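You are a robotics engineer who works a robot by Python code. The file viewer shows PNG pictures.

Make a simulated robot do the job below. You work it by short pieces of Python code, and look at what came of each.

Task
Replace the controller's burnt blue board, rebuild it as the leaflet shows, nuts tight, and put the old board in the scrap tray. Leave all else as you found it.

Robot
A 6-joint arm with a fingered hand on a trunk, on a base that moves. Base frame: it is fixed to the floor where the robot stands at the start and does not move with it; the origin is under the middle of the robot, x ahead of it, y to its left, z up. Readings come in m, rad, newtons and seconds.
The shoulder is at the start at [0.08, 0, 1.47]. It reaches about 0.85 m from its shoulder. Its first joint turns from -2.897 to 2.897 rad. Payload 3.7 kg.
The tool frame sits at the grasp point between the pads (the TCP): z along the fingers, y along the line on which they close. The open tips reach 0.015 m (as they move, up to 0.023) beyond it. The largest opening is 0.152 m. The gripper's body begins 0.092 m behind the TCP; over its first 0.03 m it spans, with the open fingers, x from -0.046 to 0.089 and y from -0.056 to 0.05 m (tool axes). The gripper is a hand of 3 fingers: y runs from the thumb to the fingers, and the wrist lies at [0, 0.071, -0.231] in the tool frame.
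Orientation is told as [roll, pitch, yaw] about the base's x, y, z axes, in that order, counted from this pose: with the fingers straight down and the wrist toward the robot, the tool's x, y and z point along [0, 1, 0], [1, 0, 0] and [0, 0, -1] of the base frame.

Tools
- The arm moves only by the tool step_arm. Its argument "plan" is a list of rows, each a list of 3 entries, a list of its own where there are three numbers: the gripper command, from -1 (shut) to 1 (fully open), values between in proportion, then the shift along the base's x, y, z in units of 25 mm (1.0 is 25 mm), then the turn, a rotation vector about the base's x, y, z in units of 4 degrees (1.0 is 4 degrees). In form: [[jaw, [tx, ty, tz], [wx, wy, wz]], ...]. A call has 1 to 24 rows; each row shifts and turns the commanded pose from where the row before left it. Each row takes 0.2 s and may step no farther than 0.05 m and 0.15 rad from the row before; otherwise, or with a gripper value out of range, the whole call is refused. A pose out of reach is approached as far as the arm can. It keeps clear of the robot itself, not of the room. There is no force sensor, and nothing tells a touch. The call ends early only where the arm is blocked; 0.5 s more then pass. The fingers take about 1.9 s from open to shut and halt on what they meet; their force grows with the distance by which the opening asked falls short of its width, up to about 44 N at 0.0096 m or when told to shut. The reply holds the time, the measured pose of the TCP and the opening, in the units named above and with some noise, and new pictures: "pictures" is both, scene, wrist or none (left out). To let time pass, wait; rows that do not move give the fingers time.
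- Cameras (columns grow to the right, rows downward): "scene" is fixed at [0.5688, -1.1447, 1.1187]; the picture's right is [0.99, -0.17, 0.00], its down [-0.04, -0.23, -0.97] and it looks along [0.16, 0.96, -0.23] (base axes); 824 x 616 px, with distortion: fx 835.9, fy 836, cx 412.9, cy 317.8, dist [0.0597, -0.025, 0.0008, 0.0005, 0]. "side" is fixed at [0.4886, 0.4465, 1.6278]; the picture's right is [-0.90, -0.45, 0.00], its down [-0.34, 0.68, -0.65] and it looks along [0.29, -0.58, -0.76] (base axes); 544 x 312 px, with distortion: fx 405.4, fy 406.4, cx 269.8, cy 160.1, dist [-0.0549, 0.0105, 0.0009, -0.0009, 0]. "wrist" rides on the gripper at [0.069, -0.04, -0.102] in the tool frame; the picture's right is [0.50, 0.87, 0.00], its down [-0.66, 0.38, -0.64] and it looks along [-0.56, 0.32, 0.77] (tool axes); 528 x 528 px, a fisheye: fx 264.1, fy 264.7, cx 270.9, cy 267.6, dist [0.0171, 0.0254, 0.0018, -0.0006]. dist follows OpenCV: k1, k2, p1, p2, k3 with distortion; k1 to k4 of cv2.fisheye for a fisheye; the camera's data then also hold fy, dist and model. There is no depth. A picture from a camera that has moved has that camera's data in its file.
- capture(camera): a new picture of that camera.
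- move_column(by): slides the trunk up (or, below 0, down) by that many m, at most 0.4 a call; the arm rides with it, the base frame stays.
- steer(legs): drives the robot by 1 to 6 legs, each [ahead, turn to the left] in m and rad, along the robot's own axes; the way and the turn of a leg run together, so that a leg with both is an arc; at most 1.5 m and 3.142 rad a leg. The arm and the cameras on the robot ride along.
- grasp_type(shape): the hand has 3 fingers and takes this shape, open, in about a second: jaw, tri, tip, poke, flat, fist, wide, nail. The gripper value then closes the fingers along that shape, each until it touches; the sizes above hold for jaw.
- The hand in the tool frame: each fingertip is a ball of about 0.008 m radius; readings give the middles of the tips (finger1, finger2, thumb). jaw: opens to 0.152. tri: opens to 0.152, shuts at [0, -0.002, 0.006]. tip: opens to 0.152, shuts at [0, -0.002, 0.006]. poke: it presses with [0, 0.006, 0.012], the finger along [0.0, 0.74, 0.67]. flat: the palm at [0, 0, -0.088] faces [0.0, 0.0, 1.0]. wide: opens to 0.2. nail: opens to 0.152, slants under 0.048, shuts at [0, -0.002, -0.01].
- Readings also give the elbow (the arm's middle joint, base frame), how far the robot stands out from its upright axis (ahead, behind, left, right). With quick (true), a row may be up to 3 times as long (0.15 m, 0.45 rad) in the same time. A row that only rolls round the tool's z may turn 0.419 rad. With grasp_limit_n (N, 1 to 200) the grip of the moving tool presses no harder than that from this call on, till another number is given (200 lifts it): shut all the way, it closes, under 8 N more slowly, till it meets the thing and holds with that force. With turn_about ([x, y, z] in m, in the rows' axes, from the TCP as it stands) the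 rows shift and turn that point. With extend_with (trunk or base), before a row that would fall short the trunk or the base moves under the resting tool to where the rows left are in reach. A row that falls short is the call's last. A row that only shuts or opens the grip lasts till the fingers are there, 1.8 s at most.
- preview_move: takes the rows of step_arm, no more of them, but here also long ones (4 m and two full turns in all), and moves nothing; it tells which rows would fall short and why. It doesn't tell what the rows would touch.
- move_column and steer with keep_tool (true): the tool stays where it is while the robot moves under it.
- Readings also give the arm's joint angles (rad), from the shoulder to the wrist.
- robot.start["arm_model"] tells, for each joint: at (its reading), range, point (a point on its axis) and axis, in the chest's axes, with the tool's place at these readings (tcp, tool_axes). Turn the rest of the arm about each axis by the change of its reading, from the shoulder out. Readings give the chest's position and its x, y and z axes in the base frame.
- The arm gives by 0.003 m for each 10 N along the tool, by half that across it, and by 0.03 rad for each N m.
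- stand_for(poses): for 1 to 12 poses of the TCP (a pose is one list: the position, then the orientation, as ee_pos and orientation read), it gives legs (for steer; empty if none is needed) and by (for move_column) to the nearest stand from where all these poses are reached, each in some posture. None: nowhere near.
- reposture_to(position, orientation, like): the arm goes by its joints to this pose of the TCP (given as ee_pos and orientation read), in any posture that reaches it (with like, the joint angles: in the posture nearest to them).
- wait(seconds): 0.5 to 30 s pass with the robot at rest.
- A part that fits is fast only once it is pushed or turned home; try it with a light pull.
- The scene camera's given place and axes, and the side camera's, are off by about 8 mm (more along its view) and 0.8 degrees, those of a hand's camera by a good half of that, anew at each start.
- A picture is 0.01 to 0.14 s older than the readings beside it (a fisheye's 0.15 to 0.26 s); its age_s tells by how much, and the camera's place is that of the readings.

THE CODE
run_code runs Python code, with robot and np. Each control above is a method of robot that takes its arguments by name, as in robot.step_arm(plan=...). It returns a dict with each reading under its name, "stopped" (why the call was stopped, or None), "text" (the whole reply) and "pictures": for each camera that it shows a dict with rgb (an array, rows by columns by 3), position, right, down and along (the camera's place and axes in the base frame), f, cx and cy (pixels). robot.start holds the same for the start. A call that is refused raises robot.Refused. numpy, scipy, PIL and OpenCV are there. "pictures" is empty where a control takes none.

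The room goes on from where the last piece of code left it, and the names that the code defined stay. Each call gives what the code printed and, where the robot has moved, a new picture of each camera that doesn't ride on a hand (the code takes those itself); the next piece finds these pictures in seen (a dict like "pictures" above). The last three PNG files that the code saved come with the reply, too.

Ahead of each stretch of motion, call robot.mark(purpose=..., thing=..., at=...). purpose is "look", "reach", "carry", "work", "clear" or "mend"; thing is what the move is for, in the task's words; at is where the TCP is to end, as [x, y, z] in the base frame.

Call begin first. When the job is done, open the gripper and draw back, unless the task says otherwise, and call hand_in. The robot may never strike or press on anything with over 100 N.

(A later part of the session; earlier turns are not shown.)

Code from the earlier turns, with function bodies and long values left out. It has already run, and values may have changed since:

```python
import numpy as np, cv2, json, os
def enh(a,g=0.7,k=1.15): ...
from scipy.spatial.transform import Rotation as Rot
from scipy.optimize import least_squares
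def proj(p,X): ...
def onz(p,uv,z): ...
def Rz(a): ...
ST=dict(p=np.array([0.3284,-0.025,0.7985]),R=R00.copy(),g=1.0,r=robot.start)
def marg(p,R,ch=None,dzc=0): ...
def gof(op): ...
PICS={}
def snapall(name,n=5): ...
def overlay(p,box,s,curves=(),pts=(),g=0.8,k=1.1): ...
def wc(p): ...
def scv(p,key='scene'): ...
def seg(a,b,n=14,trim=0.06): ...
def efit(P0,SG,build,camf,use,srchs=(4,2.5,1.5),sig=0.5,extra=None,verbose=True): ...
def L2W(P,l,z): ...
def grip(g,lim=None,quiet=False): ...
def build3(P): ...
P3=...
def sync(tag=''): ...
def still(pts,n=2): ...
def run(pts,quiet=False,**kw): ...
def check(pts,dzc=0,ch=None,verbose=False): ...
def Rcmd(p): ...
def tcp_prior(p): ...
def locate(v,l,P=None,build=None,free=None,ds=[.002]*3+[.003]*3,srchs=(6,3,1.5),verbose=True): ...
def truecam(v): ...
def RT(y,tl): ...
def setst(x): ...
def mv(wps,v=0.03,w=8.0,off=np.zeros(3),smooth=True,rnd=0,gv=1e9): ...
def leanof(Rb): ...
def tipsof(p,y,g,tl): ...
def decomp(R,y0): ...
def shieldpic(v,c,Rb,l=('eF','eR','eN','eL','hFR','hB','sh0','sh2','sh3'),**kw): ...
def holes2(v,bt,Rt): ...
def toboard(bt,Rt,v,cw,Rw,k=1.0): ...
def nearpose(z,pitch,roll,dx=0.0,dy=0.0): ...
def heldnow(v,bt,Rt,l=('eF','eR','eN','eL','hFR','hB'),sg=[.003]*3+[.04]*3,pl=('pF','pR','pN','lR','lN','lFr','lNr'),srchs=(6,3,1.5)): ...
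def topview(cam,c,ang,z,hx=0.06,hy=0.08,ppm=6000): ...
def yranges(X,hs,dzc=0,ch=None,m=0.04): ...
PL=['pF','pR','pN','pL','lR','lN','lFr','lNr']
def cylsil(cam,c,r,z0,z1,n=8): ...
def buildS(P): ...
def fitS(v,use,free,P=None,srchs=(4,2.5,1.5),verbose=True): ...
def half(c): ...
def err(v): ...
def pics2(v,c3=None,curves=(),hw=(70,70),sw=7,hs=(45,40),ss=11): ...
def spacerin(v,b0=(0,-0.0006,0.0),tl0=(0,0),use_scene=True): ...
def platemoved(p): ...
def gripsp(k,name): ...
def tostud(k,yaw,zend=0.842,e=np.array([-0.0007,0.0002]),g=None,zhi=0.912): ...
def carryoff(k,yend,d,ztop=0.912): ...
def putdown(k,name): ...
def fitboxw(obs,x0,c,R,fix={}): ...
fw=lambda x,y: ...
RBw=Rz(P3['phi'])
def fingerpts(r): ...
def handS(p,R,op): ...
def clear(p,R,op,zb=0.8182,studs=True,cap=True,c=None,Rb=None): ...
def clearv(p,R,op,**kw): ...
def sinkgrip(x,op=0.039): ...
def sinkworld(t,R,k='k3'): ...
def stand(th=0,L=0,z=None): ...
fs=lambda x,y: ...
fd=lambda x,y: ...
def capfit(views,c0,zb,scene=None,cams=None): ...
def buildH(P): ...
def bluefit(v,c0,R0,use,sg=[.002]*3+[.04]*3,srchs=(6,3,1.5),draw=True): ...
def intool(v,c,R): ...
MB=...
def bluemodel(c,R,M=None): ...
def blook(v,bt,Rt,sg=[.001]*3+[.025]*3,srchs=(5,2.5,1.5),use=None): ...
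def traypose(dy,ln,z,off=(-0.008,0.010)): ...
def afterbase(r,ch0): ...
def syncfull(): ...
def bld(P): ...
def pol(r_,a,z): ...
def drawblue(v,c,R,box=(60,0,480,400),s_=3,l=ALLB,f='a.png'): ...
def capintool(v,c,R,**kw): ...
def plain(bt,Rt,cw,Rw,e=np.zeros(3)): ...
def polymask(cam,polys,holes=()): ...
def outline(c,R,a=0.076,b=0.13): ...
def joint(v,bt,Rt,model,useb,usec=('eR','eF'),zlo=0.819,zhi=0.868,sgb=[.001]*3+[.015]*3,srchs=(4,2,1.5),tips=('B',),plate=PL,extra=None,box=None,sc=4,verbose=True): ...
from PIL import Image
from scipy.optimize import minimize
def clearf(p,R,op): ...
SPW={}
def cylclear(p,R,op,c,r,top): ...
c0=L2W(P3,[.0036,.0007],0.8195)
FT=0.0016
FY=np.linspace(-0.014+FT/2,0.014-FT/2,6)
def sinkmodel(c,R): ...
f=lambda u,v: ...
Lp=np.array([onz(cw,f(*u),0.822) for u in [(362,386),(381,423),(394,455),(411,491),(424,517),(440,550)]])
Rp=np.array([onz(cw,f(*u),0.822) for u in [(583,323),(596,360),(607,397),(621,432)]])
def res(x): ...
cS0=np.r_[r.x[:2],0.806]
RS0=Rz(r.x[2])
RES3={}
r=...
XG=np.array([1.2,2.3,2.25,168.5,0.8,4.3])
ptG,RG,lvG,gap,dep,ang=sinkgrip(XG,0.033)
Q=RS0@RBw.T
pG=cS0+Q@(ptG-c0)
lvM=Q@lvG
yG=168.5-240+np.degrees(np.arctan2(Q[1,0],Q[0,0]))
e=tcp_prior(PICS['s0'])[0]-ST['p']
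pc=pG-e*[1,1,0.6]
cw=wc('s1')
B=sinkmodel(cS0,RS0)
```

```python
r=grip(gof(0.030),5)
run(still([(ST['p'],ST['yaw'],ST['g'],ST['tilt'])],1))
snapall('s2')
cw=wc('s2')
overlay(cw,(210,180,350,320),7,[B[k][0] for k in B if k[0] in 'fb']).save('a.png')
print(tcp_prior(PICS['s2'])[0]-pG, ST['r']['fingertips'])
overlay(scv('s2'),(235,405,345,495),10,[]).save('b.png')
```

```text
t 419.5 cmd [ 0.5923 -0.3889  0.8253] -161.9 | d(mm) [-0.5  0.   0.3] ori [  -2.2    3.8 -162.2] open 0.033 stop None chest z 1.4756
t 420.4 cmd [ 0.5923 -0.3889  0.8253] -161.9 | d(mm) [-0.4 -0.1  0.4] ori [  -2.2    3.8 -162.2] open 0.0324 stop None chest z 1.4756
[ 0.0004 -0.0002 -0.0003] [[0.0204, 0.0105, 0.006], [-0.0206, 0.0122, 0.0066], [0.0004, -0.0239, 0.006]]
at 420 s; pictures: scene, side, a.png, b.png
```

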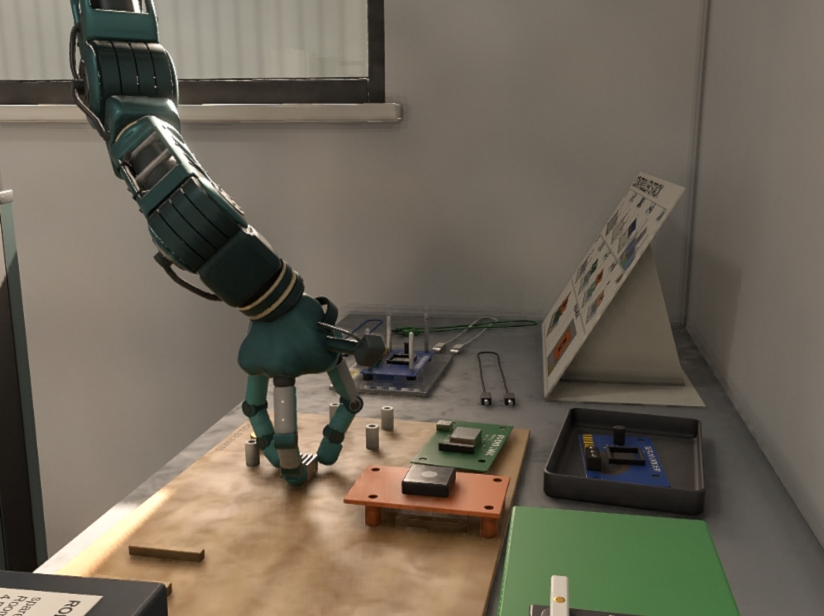

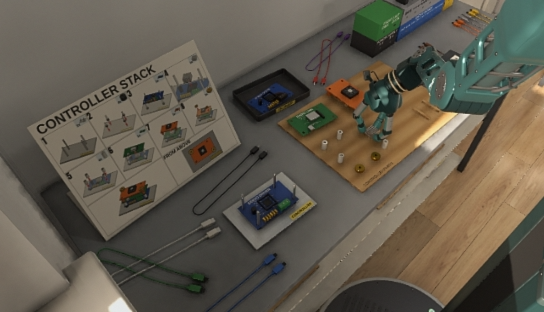

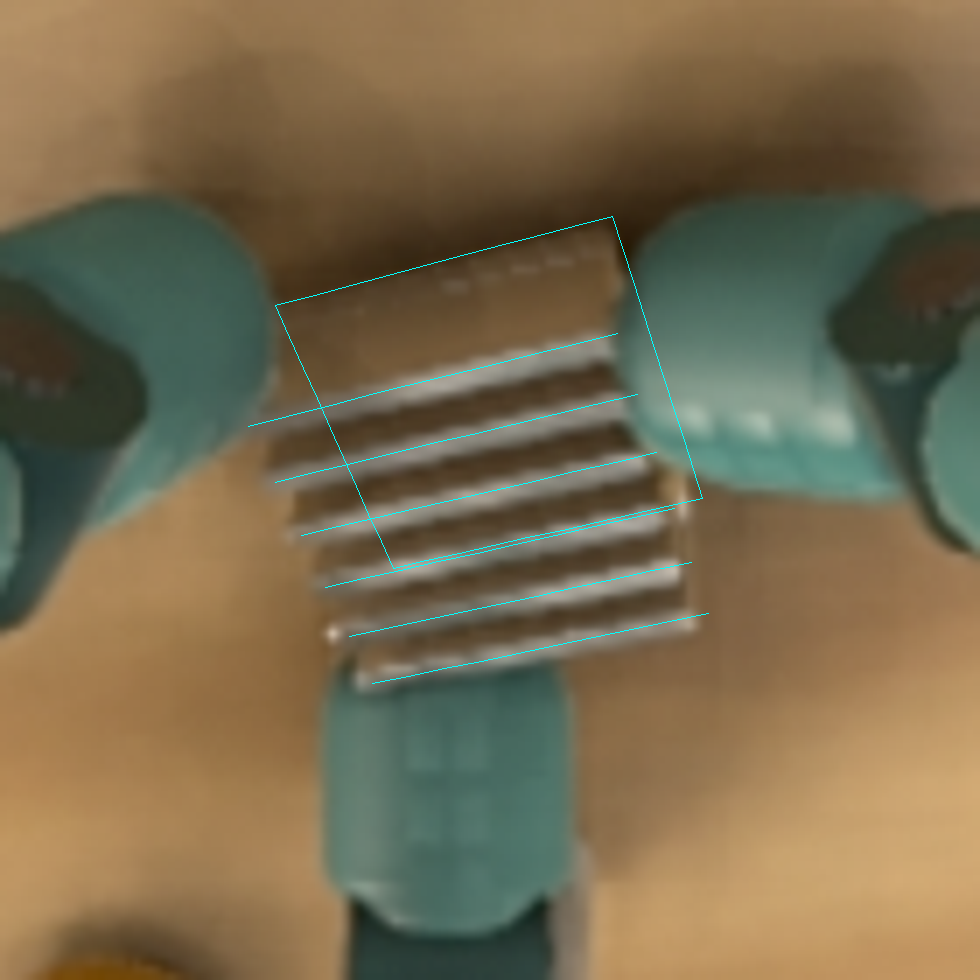

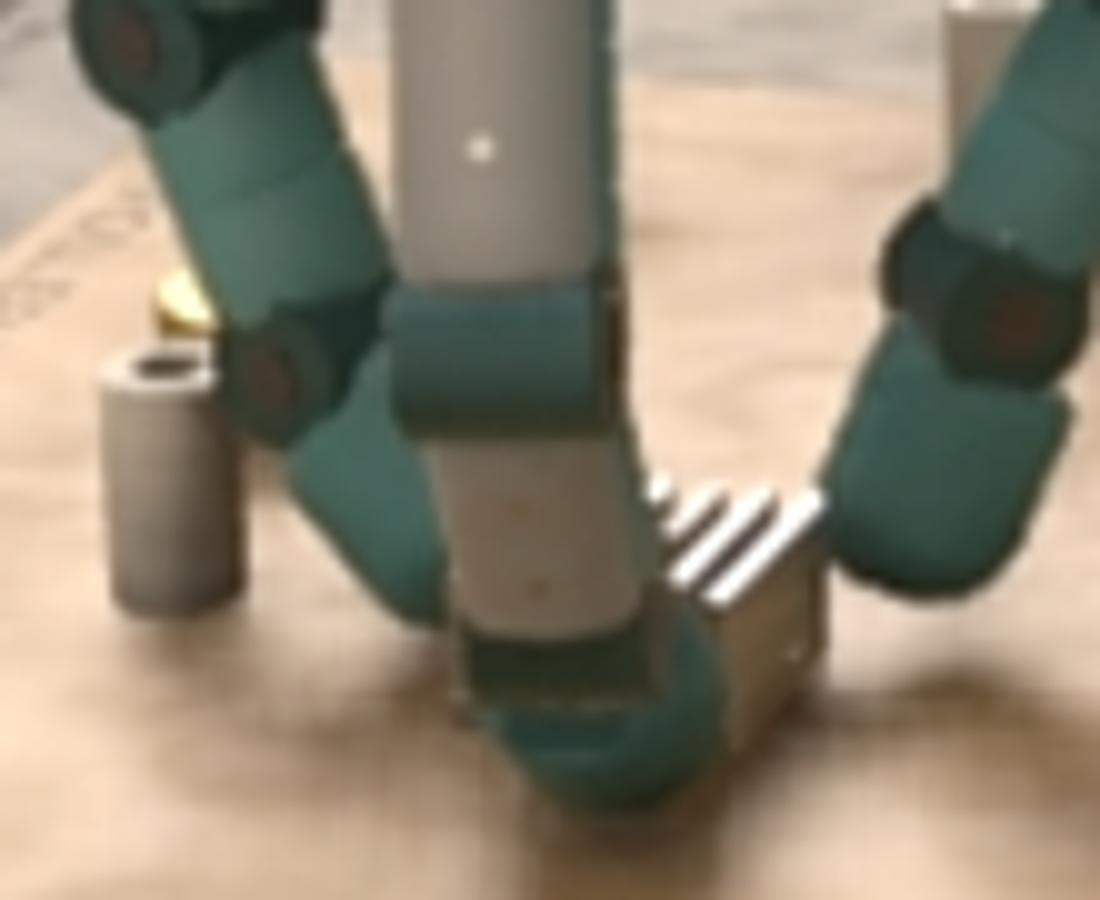

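```python
robot.mark(purpose='carry',thing='heat sink',at=[float(a) for a in ptG])
run(still(mv([(ST['p']+[0.0008,-0.0008,0.006],None,None,None,0.004),(ST['p']+[0.002,0.0,0.032],None,None,None,0.008)]),2))
snapall('s3')
p=PICS['s3']; t,R=tcp_prior(p); t2,R2=tcp_prior(PICS['s2'])
bS=R2.T@(cS0-t2); RS=R2.T@RS0
B=sinkmodel(t+R@bS,R@RS)
overlay(wc('s3'),(210,180,350,320),7,[B[k][0] for k in B if k[0] in 'fb']).save('a.png')
overlay(scv('s3'),(245,390,355,480),10,[B[k][0] for k in B if k[0] in 'b']).save('b.png')
```

```text
t 422.1 cmd [ 0.5943 -0.3889  0.8573] -161.9 | d(mm) [-0.6 -0.2  0.8] ori [  -2.2    3.8 -162.2] open 0.0317 stop None chest z 1.4756
at 422 s; pictures: scene, side, a.png, b.png
```

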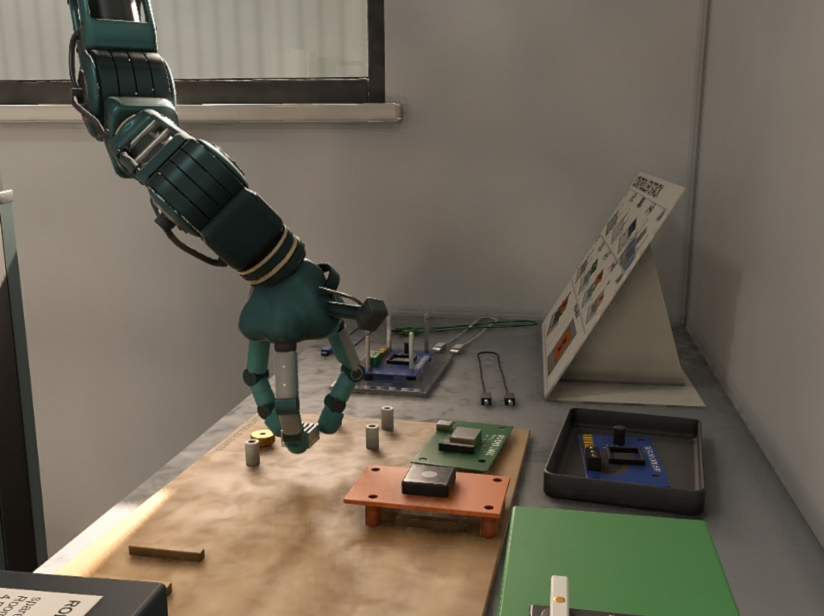

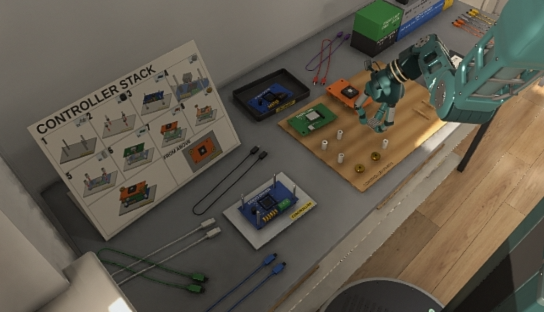

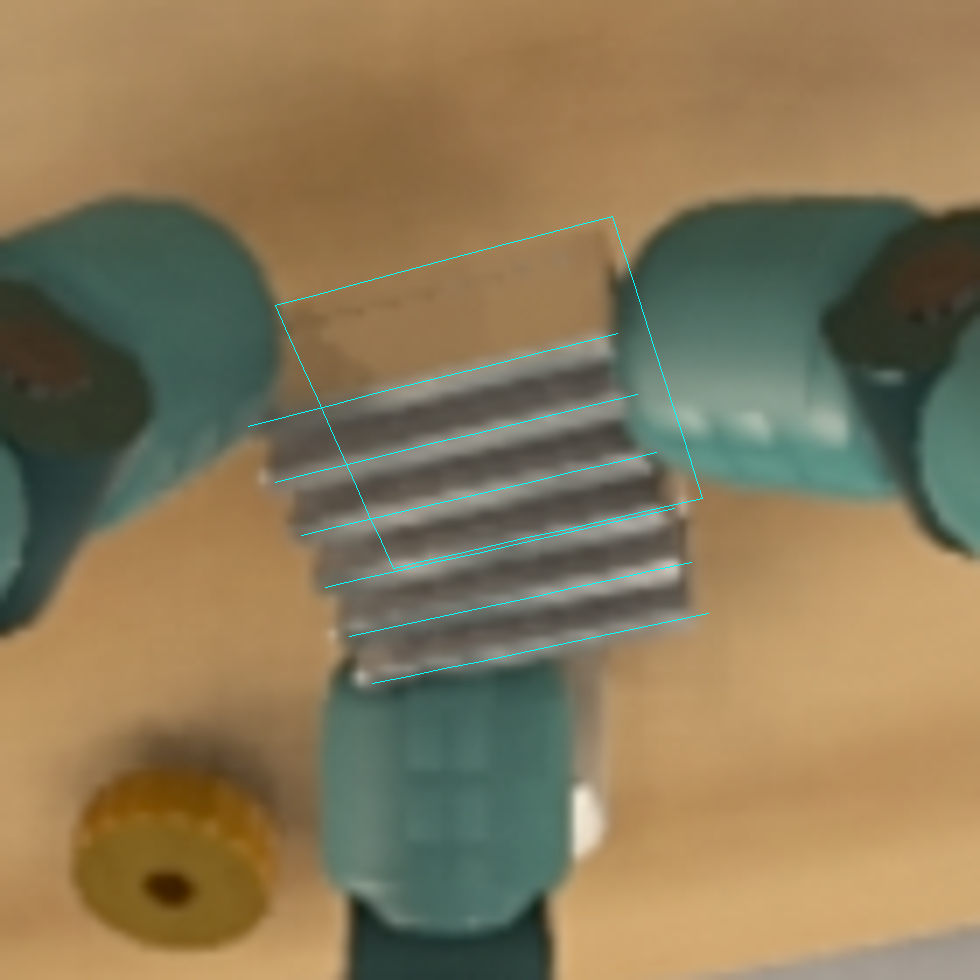

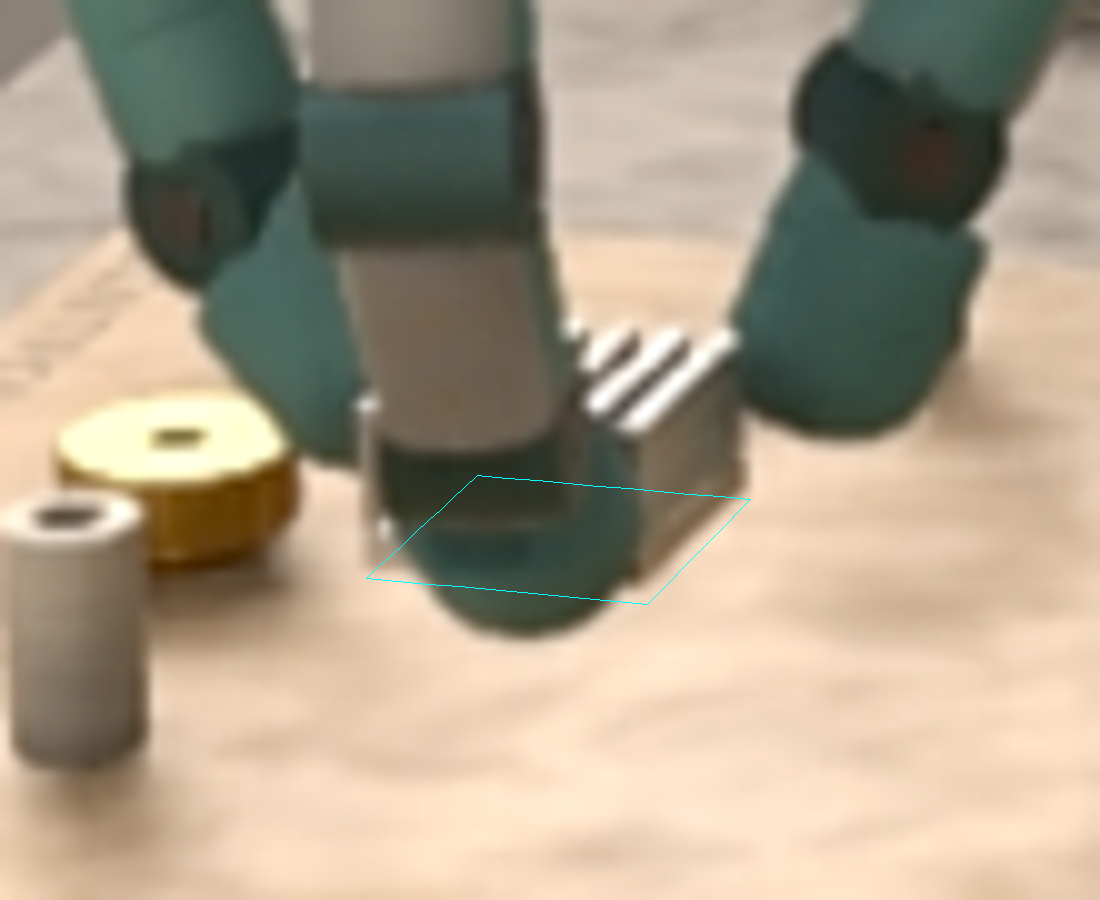

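```python
cw=wc('s2'); f=lambda u,v:np.array([210+(u+.5)/7-.5,180+(v+.5)/7-.5])
Lq={1:(268,480),2:(288,537),3:(311,586),4:(331,634),5:(358,683)}; Rq={0:(611,342),2:(649,462),3:(667,517),4:(681,572),5:(696,624)}
def res(x):
    R=Rz(x[2]); c=np.r_[x[:2],0.822+x[3]]
    return np.r_[np.r_[[proj(cw,c+R@[-.014,FY[5-i],0])[0]-f(*u) for i,u in Lq.items()],[proj(cw,c+R@[.014,FY[5-i],0])[0]-f(*u) for i,u in Rq.items()]].ravel()/0.4,x[3]/0.0006]
r=least_squares(res,[0.59,-0.389,np.radians(-112.6),0],x_scale=[.001,.001,.01,.001]); print(r.x,np.degrees(r.x[2]),np.round(r.fun*0.4,1))
cS2=np.r_[r.x[:2],0.806+r.x[3]]; RS2=Rz(r.x[2]); bS=R2.T@(cS2-t2); RS=R2.T@RS2; print(bS)
cF=L2W(P3,[.0039,0.0],0.8195)
def sinkpose(z,c=None,Rw=None):
    c=cF if c is None else c; Rw=RBw if Rw is None else Rw
    Rn=Rw@RS.T; y,l=decomp(Rn,-72); return np.r_[c[:2],z]-Rn@bS,y,l
p,y,l=sinkpose(0.8207); print(p,y,l,ptG,{k:round(float(v),1) for k,v in clearf(p,RT(y,l),0.033).items()})
p,y,l=sinkpose(0.850); p1=ST['p']
pts=mv([(p1*0.8+p*0.2+[0,0,0.035],-150,None,ST['tilt']*0.85+l*0.15,0.03),(np.r_[p1[:2]*0.35+p[:2]*0.65,0.912],-108,None,ST['tilt']*0.3+l*0.7,0.035),(np.r_[p[:2],0.910],-82,None,l,0.03),(p,y,None,l,0.010)],rnd=0.8,w=7)
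print(check(pts),len(pts))
for x in pts: print(np.round(x[0],4),round(x[1],1),round(marg(x[0],RT(x[1],x[3]))[1],2),round(float(min(clearf(x[0],RT(x[1],x[3]),0.033).values())),1))
```

```text
[ 0.5901 -0.3889 -2.0056  0.0003] -114.91071318244089 [-0.3  0.1  0.2 -0.3  0.2  0.1  0.5  0.4 -0.3  0.2  0.4 -0.  -0.  -0.1 -0.3  0.1 -0.2 -0.1 -0.3 -0.2  0.2]
[0.0004 0.0034 0.019 ]
[ 0.7402 -0.0416  0.8399] -69.70674405575217 [ 2.6316  3.48   -0.    ] [ 0.7394 -0.0409  0.8392] {'term': 7.4, 'pins': 1.5, 'frame': 1.0, 'board': 2.1, 'cap': 11.4, 'A': 4.0, 'B': 32.7, 'NL': 4.9, 'FR': 23.3}
0.14 19
[ 0.5998 -0.3758  0.8643] -159.7 0.53 264.2
[ 0.6098 -0.352   0.8771] -155.6 0.46 240.6
[ 0.6198 -0.3281  0.8891] -151.3 0.4 215.3
[ 0.6301 -0.3036  0.8962] -145.7 0.35 188.8
[ 0.6406 -0.2787  0.8992] -139.1 0.3 161.3
[ 0.6511 -0.2538  0.9019] -132.3 0.26 135.7
[ 0.6616 -0.2288  0.9047] -125.6 0.23 111.3
[ 0.6721 -0.2038  0.9075] -118.9 0.2 86.0
[ 0.6826 -0.1788  0.9102] -112.2 0.17 62.9
[ 0.6933 -0.1532  0.9116] -106.0 0.15 41.7
[ 0.7045 -0.1267  0.9114] -100.2 0.14 25.3
[ 0.7156 -0.1002  0.911 ] -94.5 0.14 25.6
[ 0.7268 -0.0736  0.9105] -88.8 0.14 18.0
[ 0.7364 -0.0507  0.9088] -83.5 0.14 27.4
[ 0.7402 -0.0417  0.9023] -79.7 0.15 30.3
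[ 0.7402 -0.0416  0.8927] -76.8 0.15 25.0
[ 0.7402 -0.0416  0.8831] -73.9 0.16 20.4
[ 0.7402 -0.0416  0.8735] -71.0 0.17 18.2
[ 0.7402 -0.0416  0.8692] -69.7 0.18 16.9
at 422 s; pictures: none, as the robot has not moved
```

```python
run(still(pts,3)); sync()
snapall('s4')
print(MB); print(PL)
Q_,t,R=locate('s4',PL,P3,build3)
Bb=bluemodel(np.r_[P3['c'],0.8182],RBw); Bs=sinkmodel(t+R@bS,R@RS); W=build3(P3)
overlay(truecam('s4'),(160,90,400,330),5,[v[0] for v in Bb.values()]+[(Bs[k][0],(255,0,255)) for k in Bs if k[0] in 'fb']+[(W[k][0],(255,255,0)) for k in PL]).save('a.png')
overlay(scv('s4'),(350,305,450,395),11,[(Bs[k][0],(255,0,255)) for k in Bs if k[0] in 'b']).save('b.png')
```

```text
t 427.0 cmd [ 0.7402 -0.0416  0.8692] -69.7 | d(mm) [0.4 0.5 0.8] ori [ -1.9   4.  -69.7] open 0.0323 stop None chest z 1.4756
{'fr': array([ 0.0039, -0.    ,  0.0353,  0.0344]), 'fh': np.float64(0.0058698429932111315), 'ch': array([0.0038, 0.0004, 0.0202, 0.0204]), 'chh': np.float64(0.0009663201308843583), 'te': array([-0.0301, -0.023 ,  0.0126,  0.0303]), 'th': np.float64(0.012833842097621938), 'cp': array([0.0028, 0.0422]), 'cph': np.float64(0.018149823010452967), 'cr': np.float64(0.0058549139429732305), 'rb': array(0.0037)}
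['pF', 'pR', 'pN', 'pL', 'lR', 'lN', 'lFr', 'lNr']
s4 pF:-0.1/0.1(12) pR:-0.0/0.1(9) pN:-0.3/0.3(15) pL:0.1/0.1(14) lR:0.3/0.3(7) lN:0.1/0.1(16) lFr:-0.1/0.1(5) lNr:0.1/0.1(5)
s4 true-cmd mm [0.52 0.37 1.49] +- [0.26 0.23 0.26] rot deg [ 0.34 -0.21  0.01]
at 427 s; pictures: scene, side, a.png, b.png
```

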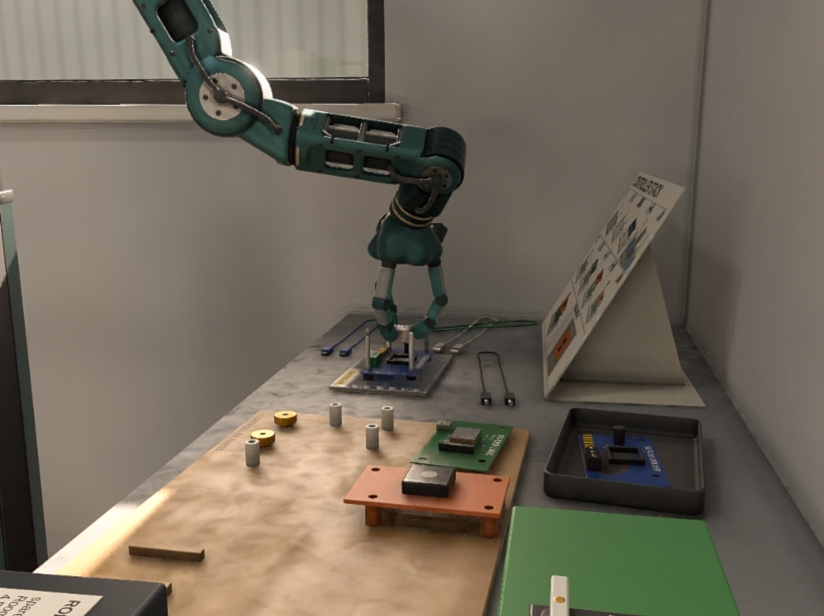

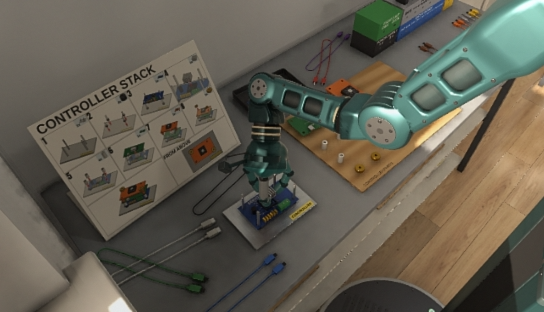

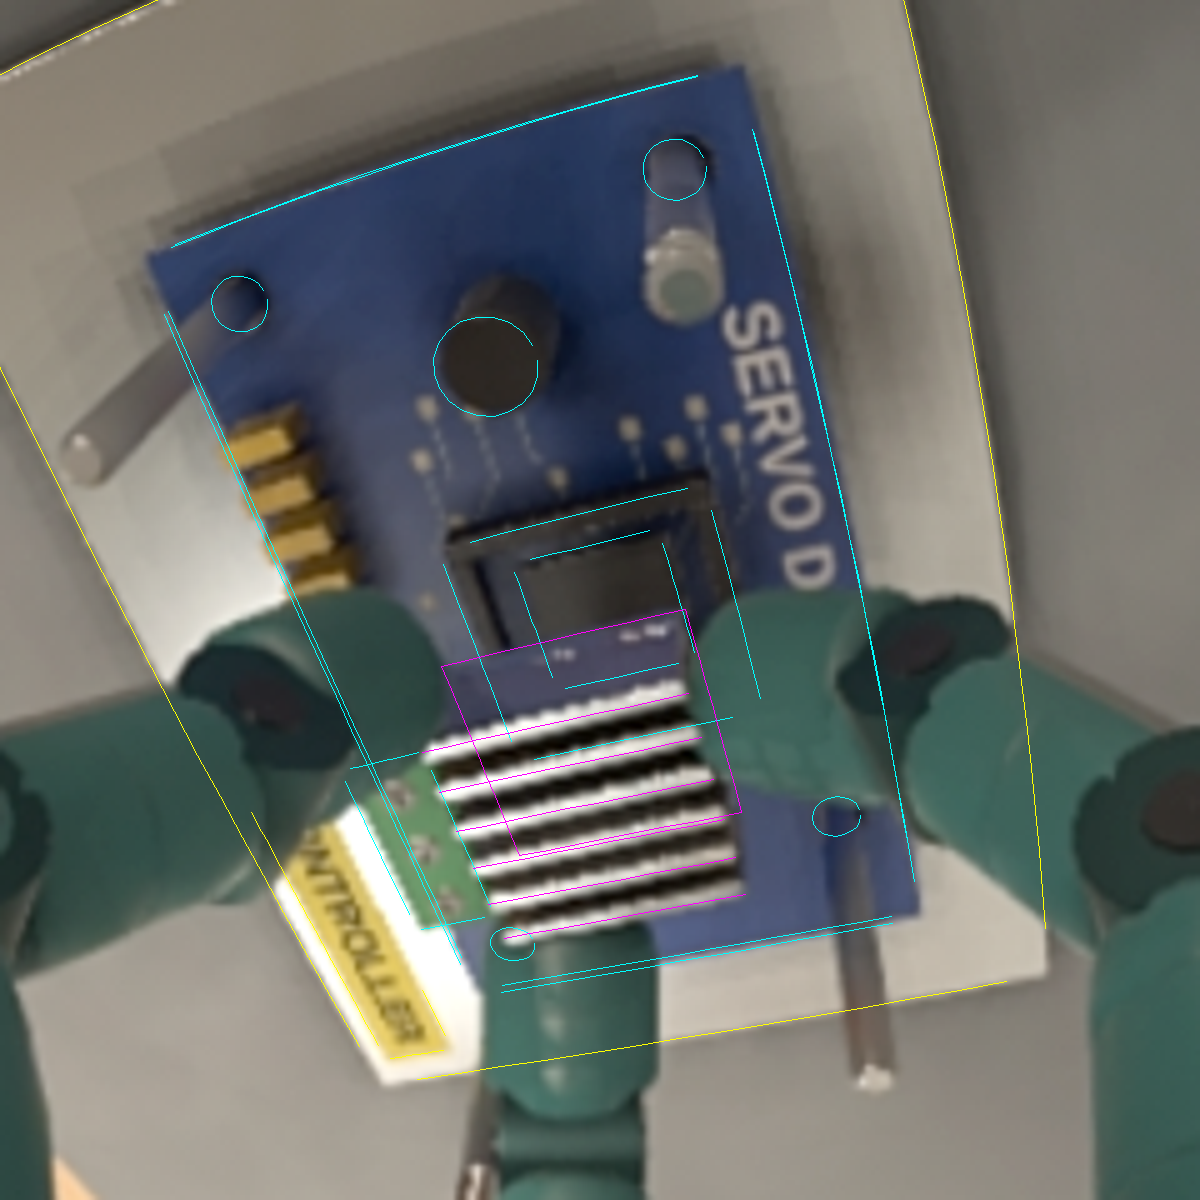

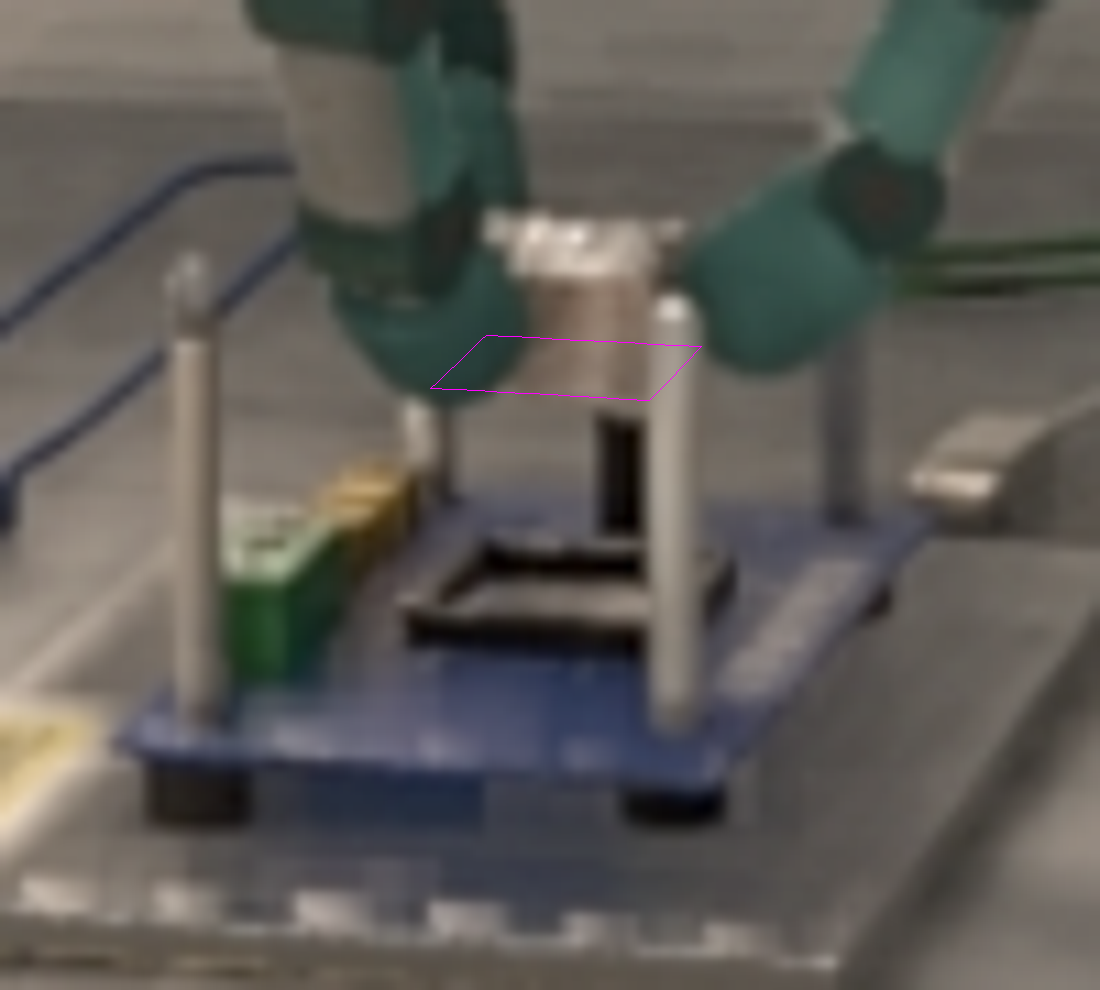

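```python
cw=truecam('s4')
def bld(P):
    c=L2W(P3,P['o'][:2],0.8182); R=Rz(P['o'][2])@RBw; return bluemodel(c,R)
Qb,S=efit(dict(o=np.zeros(3)),dict(o=[.0008,.0008,.01]),bld,lambda P,k:truecam('s4'),{'w':['eL','eF','eR','cL','cN','cF','cap','tN']},srchs=(3,2,1.5)); print(Qb,S)
cB=L2W(P3,Qb['o'][:2],0.8182); RB_=Rz(Qb['o'][2])@RBw
def sq(c,w,z,R=RB_): 
    q=np.array([[1,1],[1,-1],[-1,-1],[-1,1],[1,1]])*w/2; return np.concatenate([np.linspace(cB+R@np.r_[c+q[i],z],cB+R@np.r_[c+q[i+1],z],8) for i in range(4)])
fc=np.array([.004,0.0003])
im=Image.fromarray(enh(cw['rgb'],0.5,1.3))
overlay(cw,(240,175,320,235),14,[sq(fc,0.035,0.0057),sq(fc,0.030,0.0057),(sq(fc,0.020,0.001),(255,255,0))],g=0.5,k=1.5).save('a.png')
overlay(cw,(240,175,320,235),14,[],g=0.5,k=1.5).save('b.png')
```

```text
w eL:0.2/0.2(14) eF:-0.1/0.1(13) eR:-0.1/0.1(7) cL:-0.4/0.5(4) cN:-0.6/0.7(6) cF:-0.4/0.6(5) cap:0.0/0.3(18) tN:-0.0/0.1(7)
{'o': array([ 0.0007,  0.0005, -0.003 ])} {'o': array([0.0001, 0.0001, 0.003 ])}
at 427 s; pictures: a.png, b.png
```

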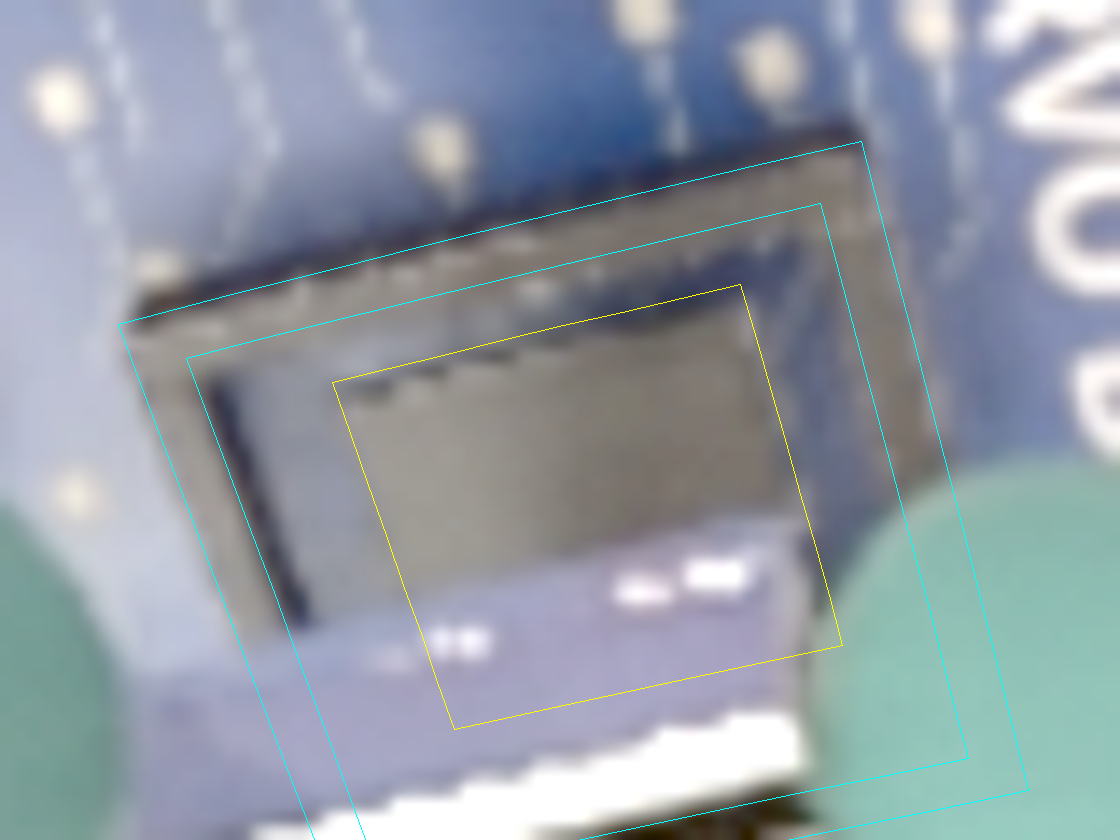

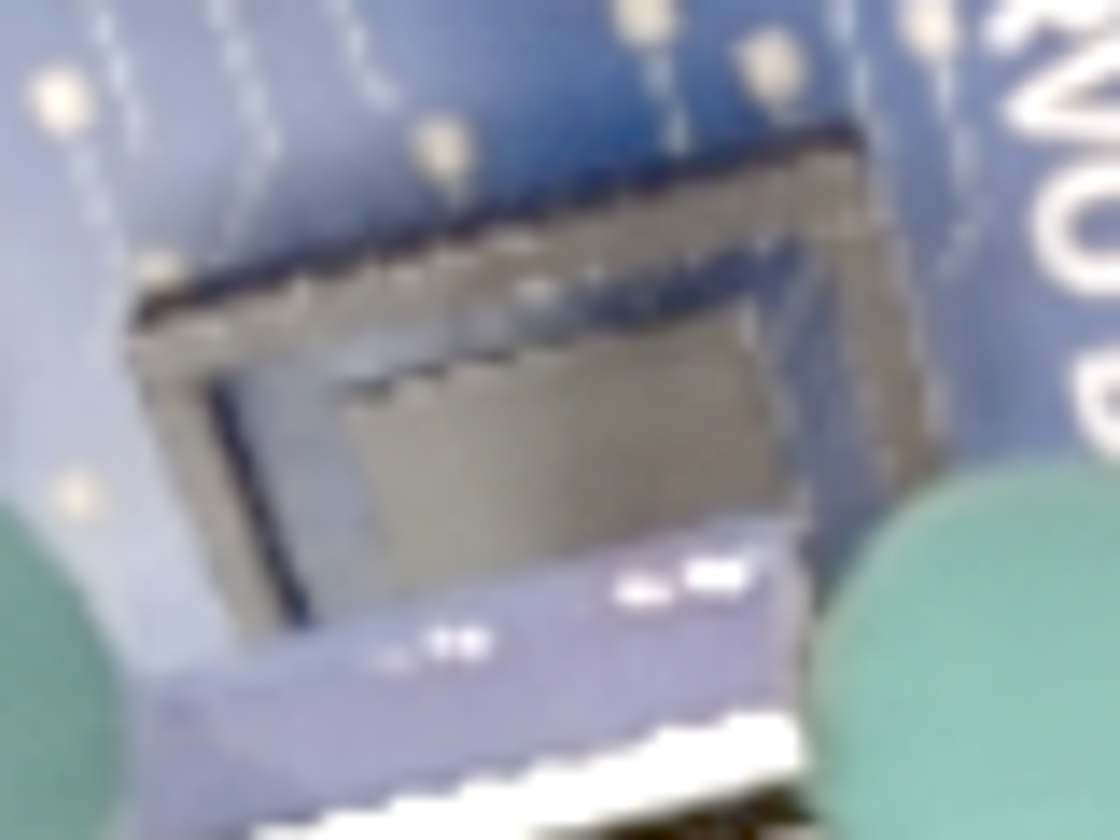

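```python
def finmodel(c,R,ft=0.002):
    B=sinkmodel(c,R); W=lambda *a:c+R@np.array(a); fy=np.linspace(-0.014+0.0008,0.014-0.0008,6)
    for i,y in enumerate(fy):
        a=seg(W(-.012,y+ft/2,.016),W(.012,y+ft/2,.016),6,0.0); b=seg(W(-.012,y-ft/2,.016),W(.012,y-ft/2,.016),6,0.0); B['g%d'%i]=(np.r_[a[0],b[0]],np.r_[a[1],b[1]])
    for k in ('bL','bF','bR','bN'): B[k]=(B[k][0][1:-1],B[k][1][1:-1])
    return B
def sinkfit(v,bS,RS,use=('g1','g2','g3','g4','bL','vFL'),sg=[.0005]*3+[.012]*3):
    t,R=PICS[v]['pose']; cam=truecam(v)
    def bld(P): return finmodel(t+R@(bS+P['b'][:3]),R@Rot.from_rotvec(P['b'][3:]).as_matrix()@RS,P['ft'])
    Q,S=efit(dict(b=np.zeros(6),ft=0.0024),dict(b=sg,ft=0.0005),bld,lambda P,k:dict(cam),{'w':list(use)},srchs=(1.5,1.2,1.0))
    print('moved in hand',np.round(Q['b'][:3]*1000,2),np.round(np.degrees(Q['b'][3:]),1),Q['ft'])
    return bS+Q['b'][:3],Rot.from_rotvec(Q['b'][3:]).as_matrix()@RS
b_,R_=sinkfit('s4',bS,RS)
t,R=PICS['s4']['pose']; B=finmodel(t+R@b_,R@R_); B0=sinkmodel(t+R@bS,R@RS)
overlay(truecam('s4'),(235,200,320,290),12,[B[k][0] for k in B if k[0] in 'fb']+[(B0[k][0],(255,0,255)) for k in B0 if k[0] in 'b'],g=1.0,k=1.0).save('a.png')
print((t+R@b_-cB)@RB_,leanof(RB_.T@R@R_)); print((t+R@bS-cB)@RB_,leanof(RB_.T@R@RS))
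```

```text
w g1:-0.2/0.2(12) g2:-0.0/0.1(12) g3:-0.1/0.2(11) g4:-0.0/0.1(11) bL:0.3/0.3(8)
moved in hand [ 0.08 -0.06  0.29] [ 0.3 -0.5 -0.8] 0.0021648492912876333
[0.0036 0.0003 0.033 ] (array([ 0.3016,  0.4766, -0.    ]), np.float64(0.9759832950914075))
[0.0036 0.0002 0.0333] (array([ 0.3914, -0.06  ,  0.    ]), np.float64(0.18202099925655016))
at 427 s; pictures: a.png
```

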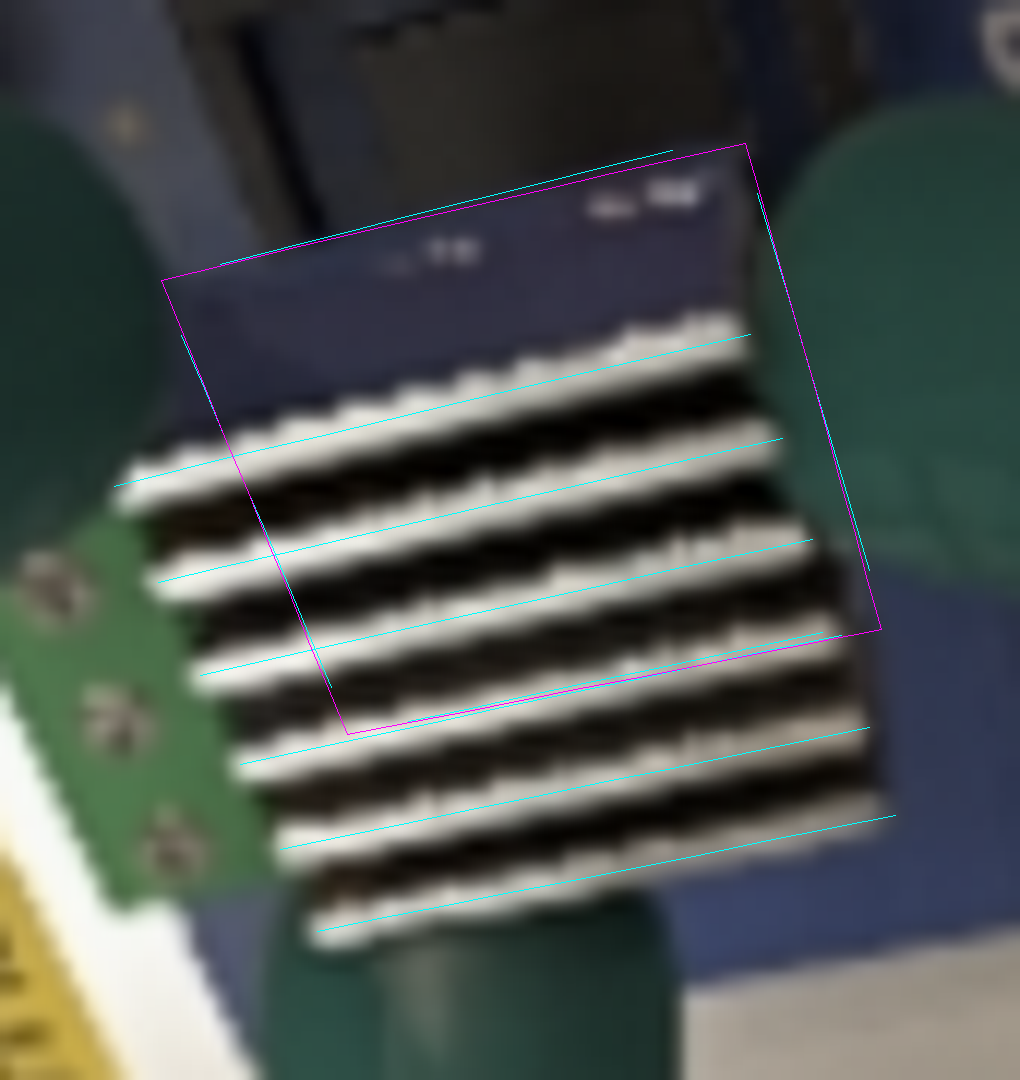

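```python
bS=b_+R_@[-0.0002,0,0]; RS=R_; cFr=cB+RB_@[0.004,0,0]
p,y,l=toboard(bS,RS,'s4',np.r_[cFr[:2],0.8262],RB_,k=0.7); print(p,y,l)
run(still(mv([(p,y,None,l,0.007)]),2))
snapall('s5')
def sinkrep(v):
    Q_,t,R=locate(v,PL,P3,build3); cam=truecam(v)
    def bld(P):
        c=L2W(P3,P['o'][:2],0.8182); R=Rz(P['o'][2])@RBw; return bluemodel(c,R)
    Qb,S=efit(dict(o=Qb0),dict(o=[.0008,.0008,.004]),bld,lambda P,k:dict(cam),{'w':['eL','eF','eR','cap','fL']},srchs=(2,1.5,1.5))
    c=L2W(P3,Qb['o'][:2],0.8182); Rb=Rz(Qb['o'][2])@RBw; print('board',Qb['o'])
    b,Rs=sinkfit(v,bS,RS,use=('g1','g2','g3','g4'),sg=[.0003]*3+[.006]*3)
    print('sink in board',np.round((t+R@b-c)@Rb*1000,2),leanof(Rb.T@R@Rs))
    B=finmodel(t+R@b,R@Rs)
    def sq(w,z):
        q=np.array([[1,1],[1,-1],[-1,-1],[-1,1],[1,1]])*w/2; return np.concatenate([np.linspace(c+Rb@np.r_[[.004,0]+q[i],z],c+Rb@np.r_[[.004,0]+q[i+1],z],8) for i in range(4)])
    overlay(cam,(235,195,320,290),12,[(sq(0.0292,0.0057),(255,255,0)),(sq(0.035,0.0057),(255,255,0))]+[B[k][0] for k in B if k[0] in 'fb'],g=0.55,k=1.4).save('a.png')
    overlay(cam,(235,195,320,290),12,[],g=0.55,k=1.4).save('b.png')
    overlay(scv(v),(355,320,445,395),12,[]).save('c.png')
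    return (t+R@b-c)@Rb
Qb0=Qb['o'].copy(); o=sinkrep('s5')
```

```text
[ 0.7408 -0.0418  0.8446] -70.67929753279321 [ 2.32    3.0522 -0.    ]
t 428.9 cmd [ 0.7408 -0.0418  0.8446] -70.7 | d(mm) [-0.4 -0.6  1.7] ori [ -1.6   3.9 -70.8] open 0.033 stop None chest z 1.4756
s5 pF:-0.1/0.1(11) pR:-0.0/0.1(9) pN:-0.4/0.4(14) pL:0.0/0.0(14) lR:0.5/0.5(7) lN:0.1/0.1(20) lFr:-0.1/0.1(5) lNr:0.1/0.1(5)
s5 true-cmd mm [-0.12  1.02  1.44] +- [0.2  0.17 0.23] rot deg [ 0.6  -0.22 -0.02]
w eL:0.2/0.3(14) eF:0.0/0.2(13) eR:0.0/0.1(7) cap:0.0/0.6(19) fL:0.6/0.6(3)
board [ 0.0008  0.0006 -0.002 ]
w g1:-0.2/0.2(12) g2:-0.0/0.1(12) g3:0.1/0.1(11) g4:0.2/0.2(12)
moved in hand [-0.22  0.23 -0.17] [ 0.2  0.1 -0.1] 0.0020710785117737333
sink in board [3.16 0.2  8.55] (array([ 0.5934,  0.1034, -0.    ]), np.float64(-0.03355141435131881))
at 429 s; pictures: scene, side, a.png, b.png, c.png
```

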